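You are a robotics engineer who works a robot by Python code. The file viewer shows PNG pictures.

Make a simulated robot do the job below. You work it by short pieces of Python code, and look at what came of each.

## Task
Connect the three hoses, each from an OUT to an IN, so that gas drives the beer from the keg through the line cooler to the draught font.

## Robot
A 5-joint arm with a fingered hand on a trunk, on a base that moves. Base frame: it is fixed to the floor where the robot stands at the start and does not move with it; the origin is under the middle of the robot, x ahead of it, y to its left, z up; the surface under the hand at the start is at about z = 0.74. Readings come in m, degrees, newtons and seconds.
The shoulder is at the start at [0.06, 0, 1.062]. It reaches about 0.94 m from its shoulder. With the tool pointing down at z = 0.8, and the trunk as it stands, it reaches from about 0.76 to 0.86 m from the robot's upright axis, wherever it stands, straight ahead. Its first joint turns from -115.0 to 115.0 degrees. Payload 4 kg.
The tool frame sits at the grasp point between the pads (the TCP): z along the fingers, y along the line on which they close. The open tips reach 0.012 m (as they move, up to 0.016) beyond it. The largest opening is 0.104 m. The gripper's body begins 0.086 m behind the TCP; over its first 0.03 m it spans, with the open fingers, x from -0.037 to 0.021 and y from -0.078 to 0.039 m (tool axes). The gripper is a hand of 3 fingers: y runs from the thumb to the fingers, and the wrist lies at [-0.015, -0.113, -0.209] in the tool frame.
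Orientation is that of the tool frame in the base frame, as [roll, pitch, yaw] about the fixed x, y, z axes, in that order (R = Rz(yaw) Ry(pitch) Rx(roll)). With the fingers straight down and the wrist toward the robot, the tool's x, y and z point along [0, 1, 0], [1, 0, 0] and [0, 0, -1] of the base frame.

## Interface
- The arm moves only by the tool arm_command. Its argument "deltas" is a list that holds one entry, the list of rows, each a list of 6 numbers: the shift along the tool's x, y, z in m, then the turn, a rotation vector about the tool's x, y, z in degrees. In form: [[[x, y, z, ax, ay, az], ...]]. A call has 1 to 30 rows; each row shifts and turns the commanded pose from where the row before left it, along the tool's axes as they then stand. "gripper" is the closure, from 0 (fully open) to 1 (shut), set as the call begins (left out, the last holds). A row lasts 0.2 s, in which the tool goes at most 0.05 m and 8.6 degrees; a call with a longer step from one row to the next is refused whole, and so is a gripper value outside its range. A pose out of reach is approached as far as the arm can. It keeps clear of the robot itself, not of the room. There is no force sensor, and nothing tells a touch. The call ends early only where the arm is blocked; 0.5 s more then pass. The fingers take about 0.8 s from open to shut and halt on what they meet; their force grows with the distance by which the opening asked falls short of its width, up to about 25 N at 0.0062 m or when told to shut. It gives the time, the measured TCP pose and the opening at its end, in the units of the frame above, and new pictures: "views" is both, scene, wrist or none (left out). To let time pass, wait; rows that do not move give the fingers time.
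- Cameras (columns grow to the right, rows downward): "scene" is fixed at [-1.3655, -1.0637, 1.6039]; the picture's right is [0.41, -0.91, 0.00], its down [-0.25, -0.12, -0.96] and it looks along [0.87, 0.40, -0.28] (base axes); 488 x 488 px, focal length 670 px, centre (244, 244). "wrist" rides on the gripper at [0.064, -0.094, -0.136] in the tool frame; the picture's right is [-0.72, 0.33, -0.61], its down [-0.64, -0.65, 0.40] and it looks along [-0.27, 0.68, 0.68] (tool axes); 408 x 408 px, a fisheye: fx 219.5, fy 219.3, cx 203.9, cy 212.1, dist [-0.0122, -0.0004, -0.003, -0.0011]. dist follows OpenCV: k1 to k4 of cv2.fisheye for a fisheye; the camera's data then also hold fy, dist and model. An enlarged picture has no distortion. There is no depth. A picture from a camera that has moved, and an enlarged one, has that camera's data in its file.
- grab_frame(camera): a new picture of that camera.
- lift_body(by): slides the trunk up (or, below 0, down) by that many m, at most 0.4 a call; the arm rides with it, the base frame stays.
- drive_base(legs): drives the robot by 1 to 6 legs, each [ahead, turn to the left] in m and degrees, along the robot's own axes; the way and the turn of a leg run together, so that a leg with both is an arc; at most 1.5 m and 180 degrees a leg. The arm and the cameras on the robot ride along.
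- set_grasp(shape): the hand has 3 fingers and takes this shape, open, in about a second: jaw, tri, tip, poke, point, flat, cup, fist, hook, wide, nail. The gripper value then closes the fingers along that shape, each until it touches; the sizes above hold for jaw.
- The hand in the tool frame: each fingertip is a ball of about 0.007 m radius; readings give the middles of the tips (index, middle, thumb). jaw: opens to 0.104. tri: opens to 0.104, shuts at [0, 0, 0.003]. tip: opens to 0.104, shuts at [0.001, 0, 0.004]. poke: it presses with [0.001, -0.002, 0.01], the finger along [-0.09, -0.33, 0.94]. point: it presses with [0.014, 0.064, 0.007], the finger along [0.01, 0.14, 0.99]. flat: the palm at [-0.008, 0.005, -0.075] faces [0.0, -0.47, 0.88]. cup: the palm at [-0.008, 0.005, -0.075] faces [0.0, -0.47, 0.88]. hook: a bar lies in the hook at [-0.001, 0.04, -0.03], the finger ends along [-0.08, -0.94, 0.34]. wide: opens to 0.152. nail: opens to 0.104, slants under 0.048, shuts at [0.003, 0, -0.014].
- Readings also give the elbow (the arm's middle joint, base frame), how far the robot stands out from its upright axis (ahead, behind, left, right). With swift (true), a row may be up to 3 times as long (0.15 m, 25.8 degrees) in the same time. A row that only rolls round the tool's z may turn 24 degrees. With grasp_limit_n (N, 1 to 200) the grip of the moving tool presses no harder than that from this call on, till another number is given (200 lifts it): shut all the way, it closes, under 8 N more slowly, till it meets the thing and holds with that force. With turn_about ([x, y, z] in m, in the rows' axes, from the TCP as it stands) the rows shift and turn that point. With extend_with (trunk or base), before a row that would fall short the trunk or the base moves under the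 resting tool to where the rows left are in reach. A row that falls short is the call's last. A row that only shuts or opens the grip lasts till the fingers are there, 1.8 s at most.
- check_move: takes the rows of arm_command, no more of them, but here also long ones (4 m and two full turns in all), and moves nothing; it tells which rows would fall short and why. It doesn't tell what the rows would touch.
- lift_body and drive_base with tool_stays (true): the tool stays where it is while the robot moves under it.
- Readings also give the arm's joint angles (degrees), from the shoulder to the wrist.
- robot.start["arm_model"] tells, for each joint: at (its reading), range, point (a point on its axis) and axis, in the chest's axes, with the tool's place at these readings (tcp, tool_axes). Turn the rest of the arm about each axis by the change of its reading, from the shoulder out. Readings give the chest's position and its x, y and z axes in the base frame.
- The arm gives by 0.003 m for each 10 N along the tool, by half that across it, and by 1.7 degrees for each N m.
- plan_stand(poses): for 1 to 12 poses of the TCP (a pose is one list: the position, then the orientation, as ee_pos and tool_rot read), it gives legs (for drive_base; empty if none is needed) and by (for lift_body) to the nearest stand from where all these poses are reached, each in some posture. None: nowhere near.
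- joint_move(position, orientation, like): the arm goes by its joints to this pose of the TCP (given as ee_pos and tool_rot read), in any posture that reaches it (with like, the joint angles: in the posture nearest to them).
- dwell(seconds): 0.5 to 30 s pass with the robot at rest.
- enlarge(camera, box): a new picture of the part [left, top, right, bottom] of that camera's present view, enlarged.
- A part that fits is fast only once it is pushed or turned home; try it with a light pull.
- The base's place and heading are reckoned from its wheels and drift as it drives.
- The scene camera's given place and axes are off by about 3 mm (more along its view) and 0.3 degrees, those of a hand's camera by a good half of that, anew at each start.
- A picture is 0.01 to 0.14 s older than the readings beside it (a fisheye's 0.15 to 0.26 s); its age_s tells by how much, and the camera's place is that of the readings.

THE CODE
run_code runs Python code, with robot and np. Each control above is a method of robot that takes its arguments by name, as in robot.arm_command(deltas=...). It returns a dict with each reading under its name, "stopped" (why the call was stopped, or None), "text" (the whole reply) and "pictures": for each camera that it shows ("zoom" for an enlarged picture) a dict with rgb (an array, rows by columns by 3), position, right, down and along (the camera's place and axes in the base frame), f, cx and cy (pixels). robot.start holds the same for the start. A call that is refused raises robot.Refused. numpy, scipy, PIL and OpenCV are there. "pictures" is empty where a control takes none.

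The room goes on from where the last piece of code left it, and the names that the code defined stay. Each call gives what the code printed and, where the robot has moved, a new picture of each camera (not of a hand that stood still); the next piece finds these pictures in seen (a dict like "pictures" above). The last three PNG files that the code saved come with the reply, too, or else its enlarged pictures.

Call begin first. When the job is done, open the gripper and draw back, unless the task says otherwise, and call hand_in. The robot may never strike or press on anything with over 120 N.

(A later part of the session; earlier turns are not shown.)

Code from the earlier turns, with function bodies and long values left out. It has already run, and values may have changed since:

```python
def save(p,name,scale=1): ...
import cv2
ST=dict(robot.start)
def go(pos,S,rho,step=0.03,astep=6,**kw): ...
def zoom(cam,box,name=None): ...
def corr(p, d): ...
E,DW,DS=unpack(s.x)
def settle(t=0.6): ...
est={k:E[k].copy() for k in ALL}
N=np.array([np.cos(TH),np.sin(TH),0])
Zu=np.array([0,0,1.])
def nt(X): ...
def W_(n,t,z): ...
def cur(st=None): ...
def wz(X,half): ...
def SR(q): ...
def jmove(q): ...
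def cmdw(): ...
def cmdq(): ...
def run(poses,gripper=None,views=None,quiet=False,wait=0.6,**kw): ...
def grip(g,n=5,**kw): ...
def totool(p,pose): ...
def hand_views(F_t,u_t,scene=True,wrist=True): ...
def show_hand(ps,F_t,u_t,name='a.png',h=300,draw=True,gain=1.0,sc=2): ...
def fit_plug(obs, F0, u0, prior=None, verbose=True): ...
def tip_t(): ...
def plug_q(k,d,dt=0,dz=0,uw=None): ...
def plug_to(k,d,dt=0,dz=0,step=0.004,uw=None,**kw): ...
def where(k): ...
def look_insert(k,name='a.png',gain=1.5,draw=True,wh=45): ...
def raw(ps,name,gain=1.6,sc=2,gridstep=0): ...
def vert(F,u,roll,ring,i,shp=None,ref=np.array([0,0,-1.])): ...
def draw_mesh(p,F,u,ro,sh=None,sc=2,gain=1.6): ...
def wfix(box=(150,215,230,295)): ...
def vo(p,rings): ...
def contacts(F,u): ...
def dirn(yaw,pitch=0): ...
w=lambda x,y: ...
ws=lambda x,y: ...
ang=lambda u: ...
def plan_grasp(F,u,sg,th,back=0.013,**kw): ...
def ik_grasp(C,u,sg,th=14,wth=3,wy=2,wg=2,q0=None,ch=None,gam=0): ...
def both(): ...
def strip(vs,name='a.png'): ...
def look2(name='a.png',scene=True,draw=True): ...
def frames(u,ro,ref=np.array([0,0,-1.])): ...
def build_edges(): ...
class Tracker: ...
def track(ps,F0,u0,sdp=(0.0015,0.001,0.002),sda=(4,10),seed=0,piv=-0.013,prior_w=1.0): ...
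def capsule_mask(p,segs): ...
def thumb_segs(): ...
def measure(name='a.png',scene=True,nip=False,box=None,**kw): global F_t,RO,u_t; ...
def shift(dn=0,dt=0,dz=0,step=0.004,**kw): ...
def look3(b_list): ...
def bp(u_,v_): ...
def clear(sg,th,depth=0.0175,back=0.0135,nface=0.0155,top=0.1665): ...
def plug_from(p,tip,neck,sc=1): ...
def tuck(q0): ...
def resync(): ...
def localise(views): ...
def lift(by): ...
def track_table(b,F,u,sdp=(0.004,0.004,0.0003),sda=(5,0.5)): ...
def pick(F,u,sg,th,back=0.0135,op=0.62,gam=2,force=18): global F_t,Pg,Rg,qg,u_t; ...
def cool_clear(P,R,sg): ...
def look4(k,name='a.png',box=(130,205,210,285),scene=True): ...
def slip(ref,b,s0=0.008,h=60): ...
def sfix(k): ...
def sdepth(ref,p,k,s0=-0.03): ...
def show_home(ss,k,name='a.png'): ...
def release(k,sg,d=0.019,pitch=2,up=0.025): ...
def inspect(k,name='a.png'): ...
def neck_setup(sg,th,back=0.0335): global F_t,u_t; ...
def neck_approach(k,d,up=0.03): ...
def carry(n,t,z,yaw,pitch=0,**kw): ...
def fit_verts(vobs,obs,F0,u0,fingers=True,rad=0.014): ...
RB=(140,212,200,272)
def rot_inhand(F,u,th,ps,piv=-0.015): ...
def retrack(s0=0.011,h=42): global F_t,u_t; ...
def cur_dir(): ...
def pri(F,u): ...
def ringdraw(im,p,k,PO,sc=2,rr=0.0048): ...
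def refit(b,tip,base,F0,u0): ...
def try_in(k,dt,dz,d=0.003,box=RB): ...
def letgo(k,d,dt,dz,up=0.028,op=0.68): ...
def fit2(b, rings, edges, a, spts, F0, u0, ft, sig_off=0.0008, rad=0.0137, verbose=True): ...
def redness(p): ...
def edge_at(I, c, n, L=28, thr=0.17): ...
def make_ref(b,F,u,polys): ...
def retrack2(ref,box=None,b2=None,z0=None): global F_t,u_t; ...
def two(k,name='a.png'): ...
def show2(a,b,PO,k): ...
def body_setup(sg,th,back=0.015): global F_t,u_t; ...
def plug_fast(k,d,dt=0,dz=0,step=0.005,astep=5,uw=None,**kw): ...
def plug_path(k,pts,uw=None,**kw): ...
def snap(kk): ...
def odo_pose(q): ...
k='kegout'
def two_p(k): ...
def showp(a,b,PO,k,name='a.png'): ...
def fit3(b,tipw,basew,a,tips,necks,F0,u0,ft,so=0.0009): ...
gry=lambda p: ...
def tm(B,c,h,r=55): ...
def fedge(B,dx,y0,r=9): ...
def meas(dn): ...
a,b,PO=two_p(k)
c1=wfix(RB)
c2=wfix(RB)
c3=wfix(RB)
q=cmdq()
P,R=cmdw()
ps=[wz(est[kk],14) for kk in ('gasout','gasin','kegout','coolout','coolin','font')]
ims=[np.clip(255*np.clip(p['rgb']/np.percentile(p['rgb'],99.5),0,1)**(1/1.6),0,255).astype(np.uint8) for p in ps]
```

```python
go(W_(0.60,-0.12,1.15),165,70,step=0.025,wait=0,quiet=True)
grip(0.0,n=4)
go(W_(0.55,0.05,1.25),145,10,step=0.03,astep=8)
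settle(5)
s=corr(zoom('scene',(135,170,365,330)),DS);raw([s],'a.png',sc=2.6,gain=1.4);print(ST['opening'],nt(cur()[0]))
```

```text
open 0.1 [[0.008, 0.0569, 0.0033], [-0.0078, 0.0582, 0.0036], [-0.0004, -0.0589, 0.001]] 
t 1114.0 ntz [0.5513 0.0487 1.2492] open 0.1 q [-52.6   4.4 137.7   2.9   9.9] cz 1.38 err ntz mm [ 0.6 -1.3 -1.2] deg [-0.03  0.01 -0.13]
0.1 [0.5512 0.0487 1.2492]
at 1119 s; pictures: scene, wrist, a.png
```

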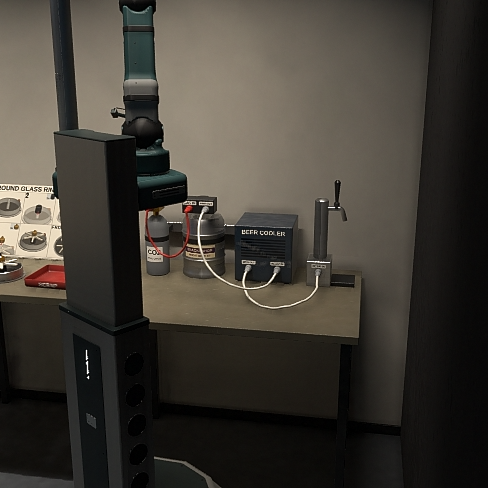

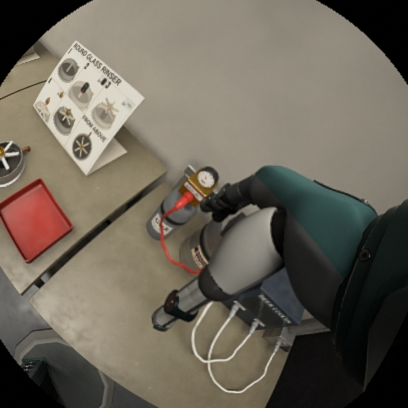

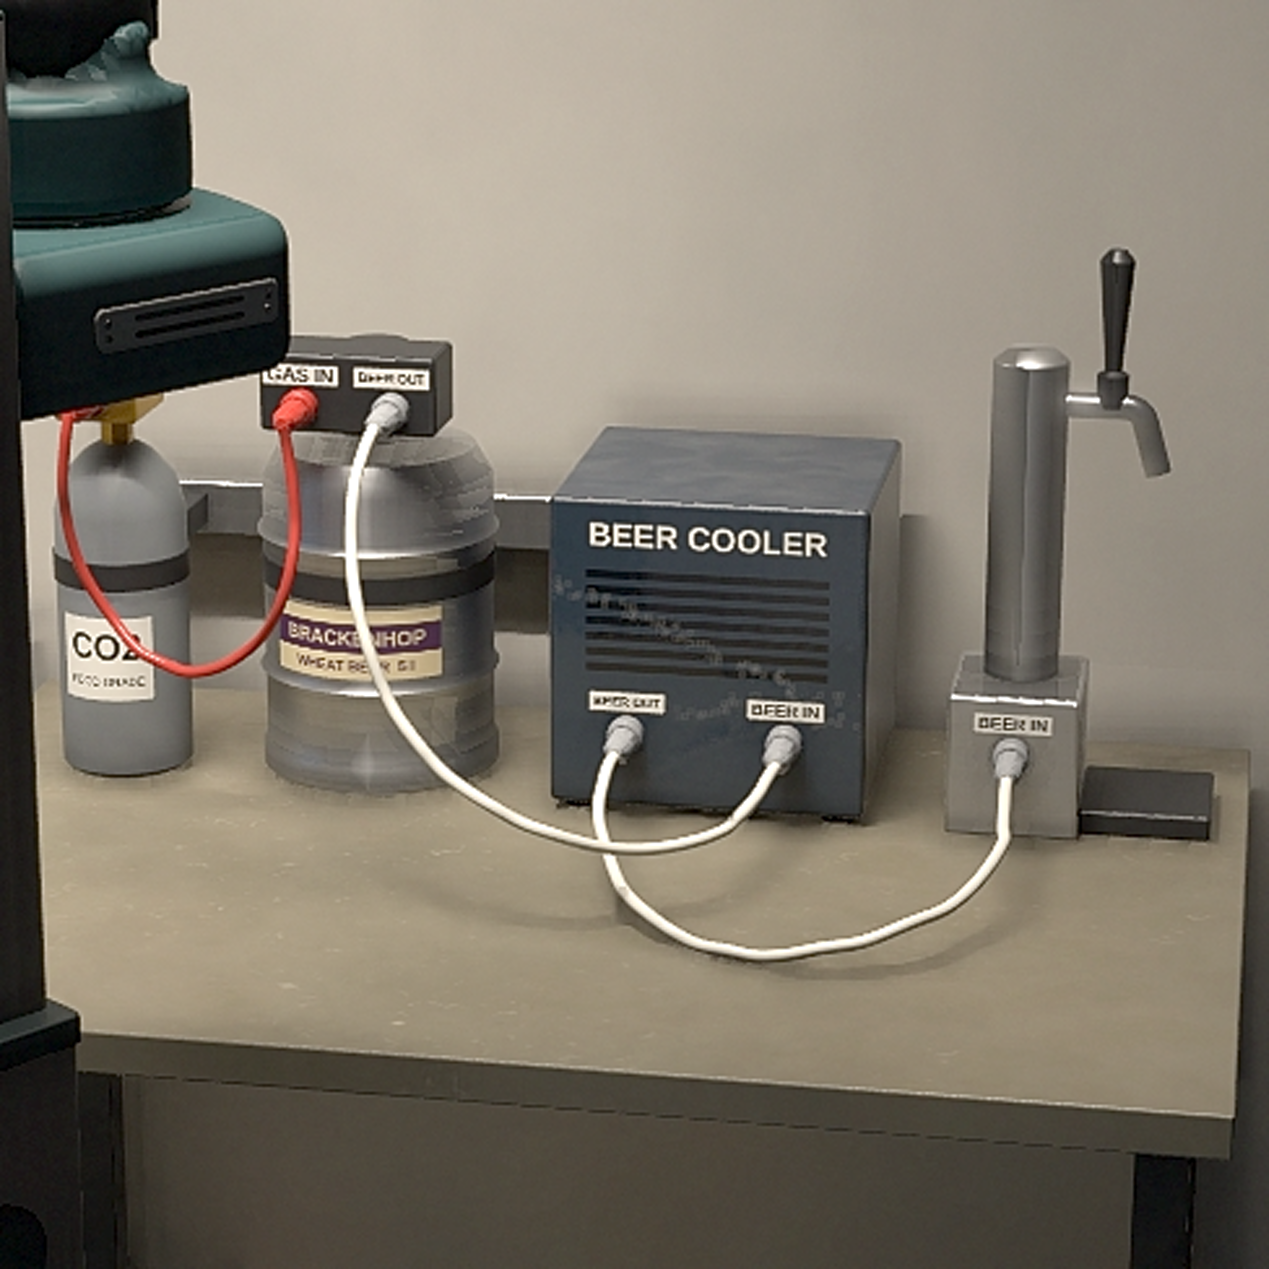

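Request:
hand_in()

```text
Handed in.
```

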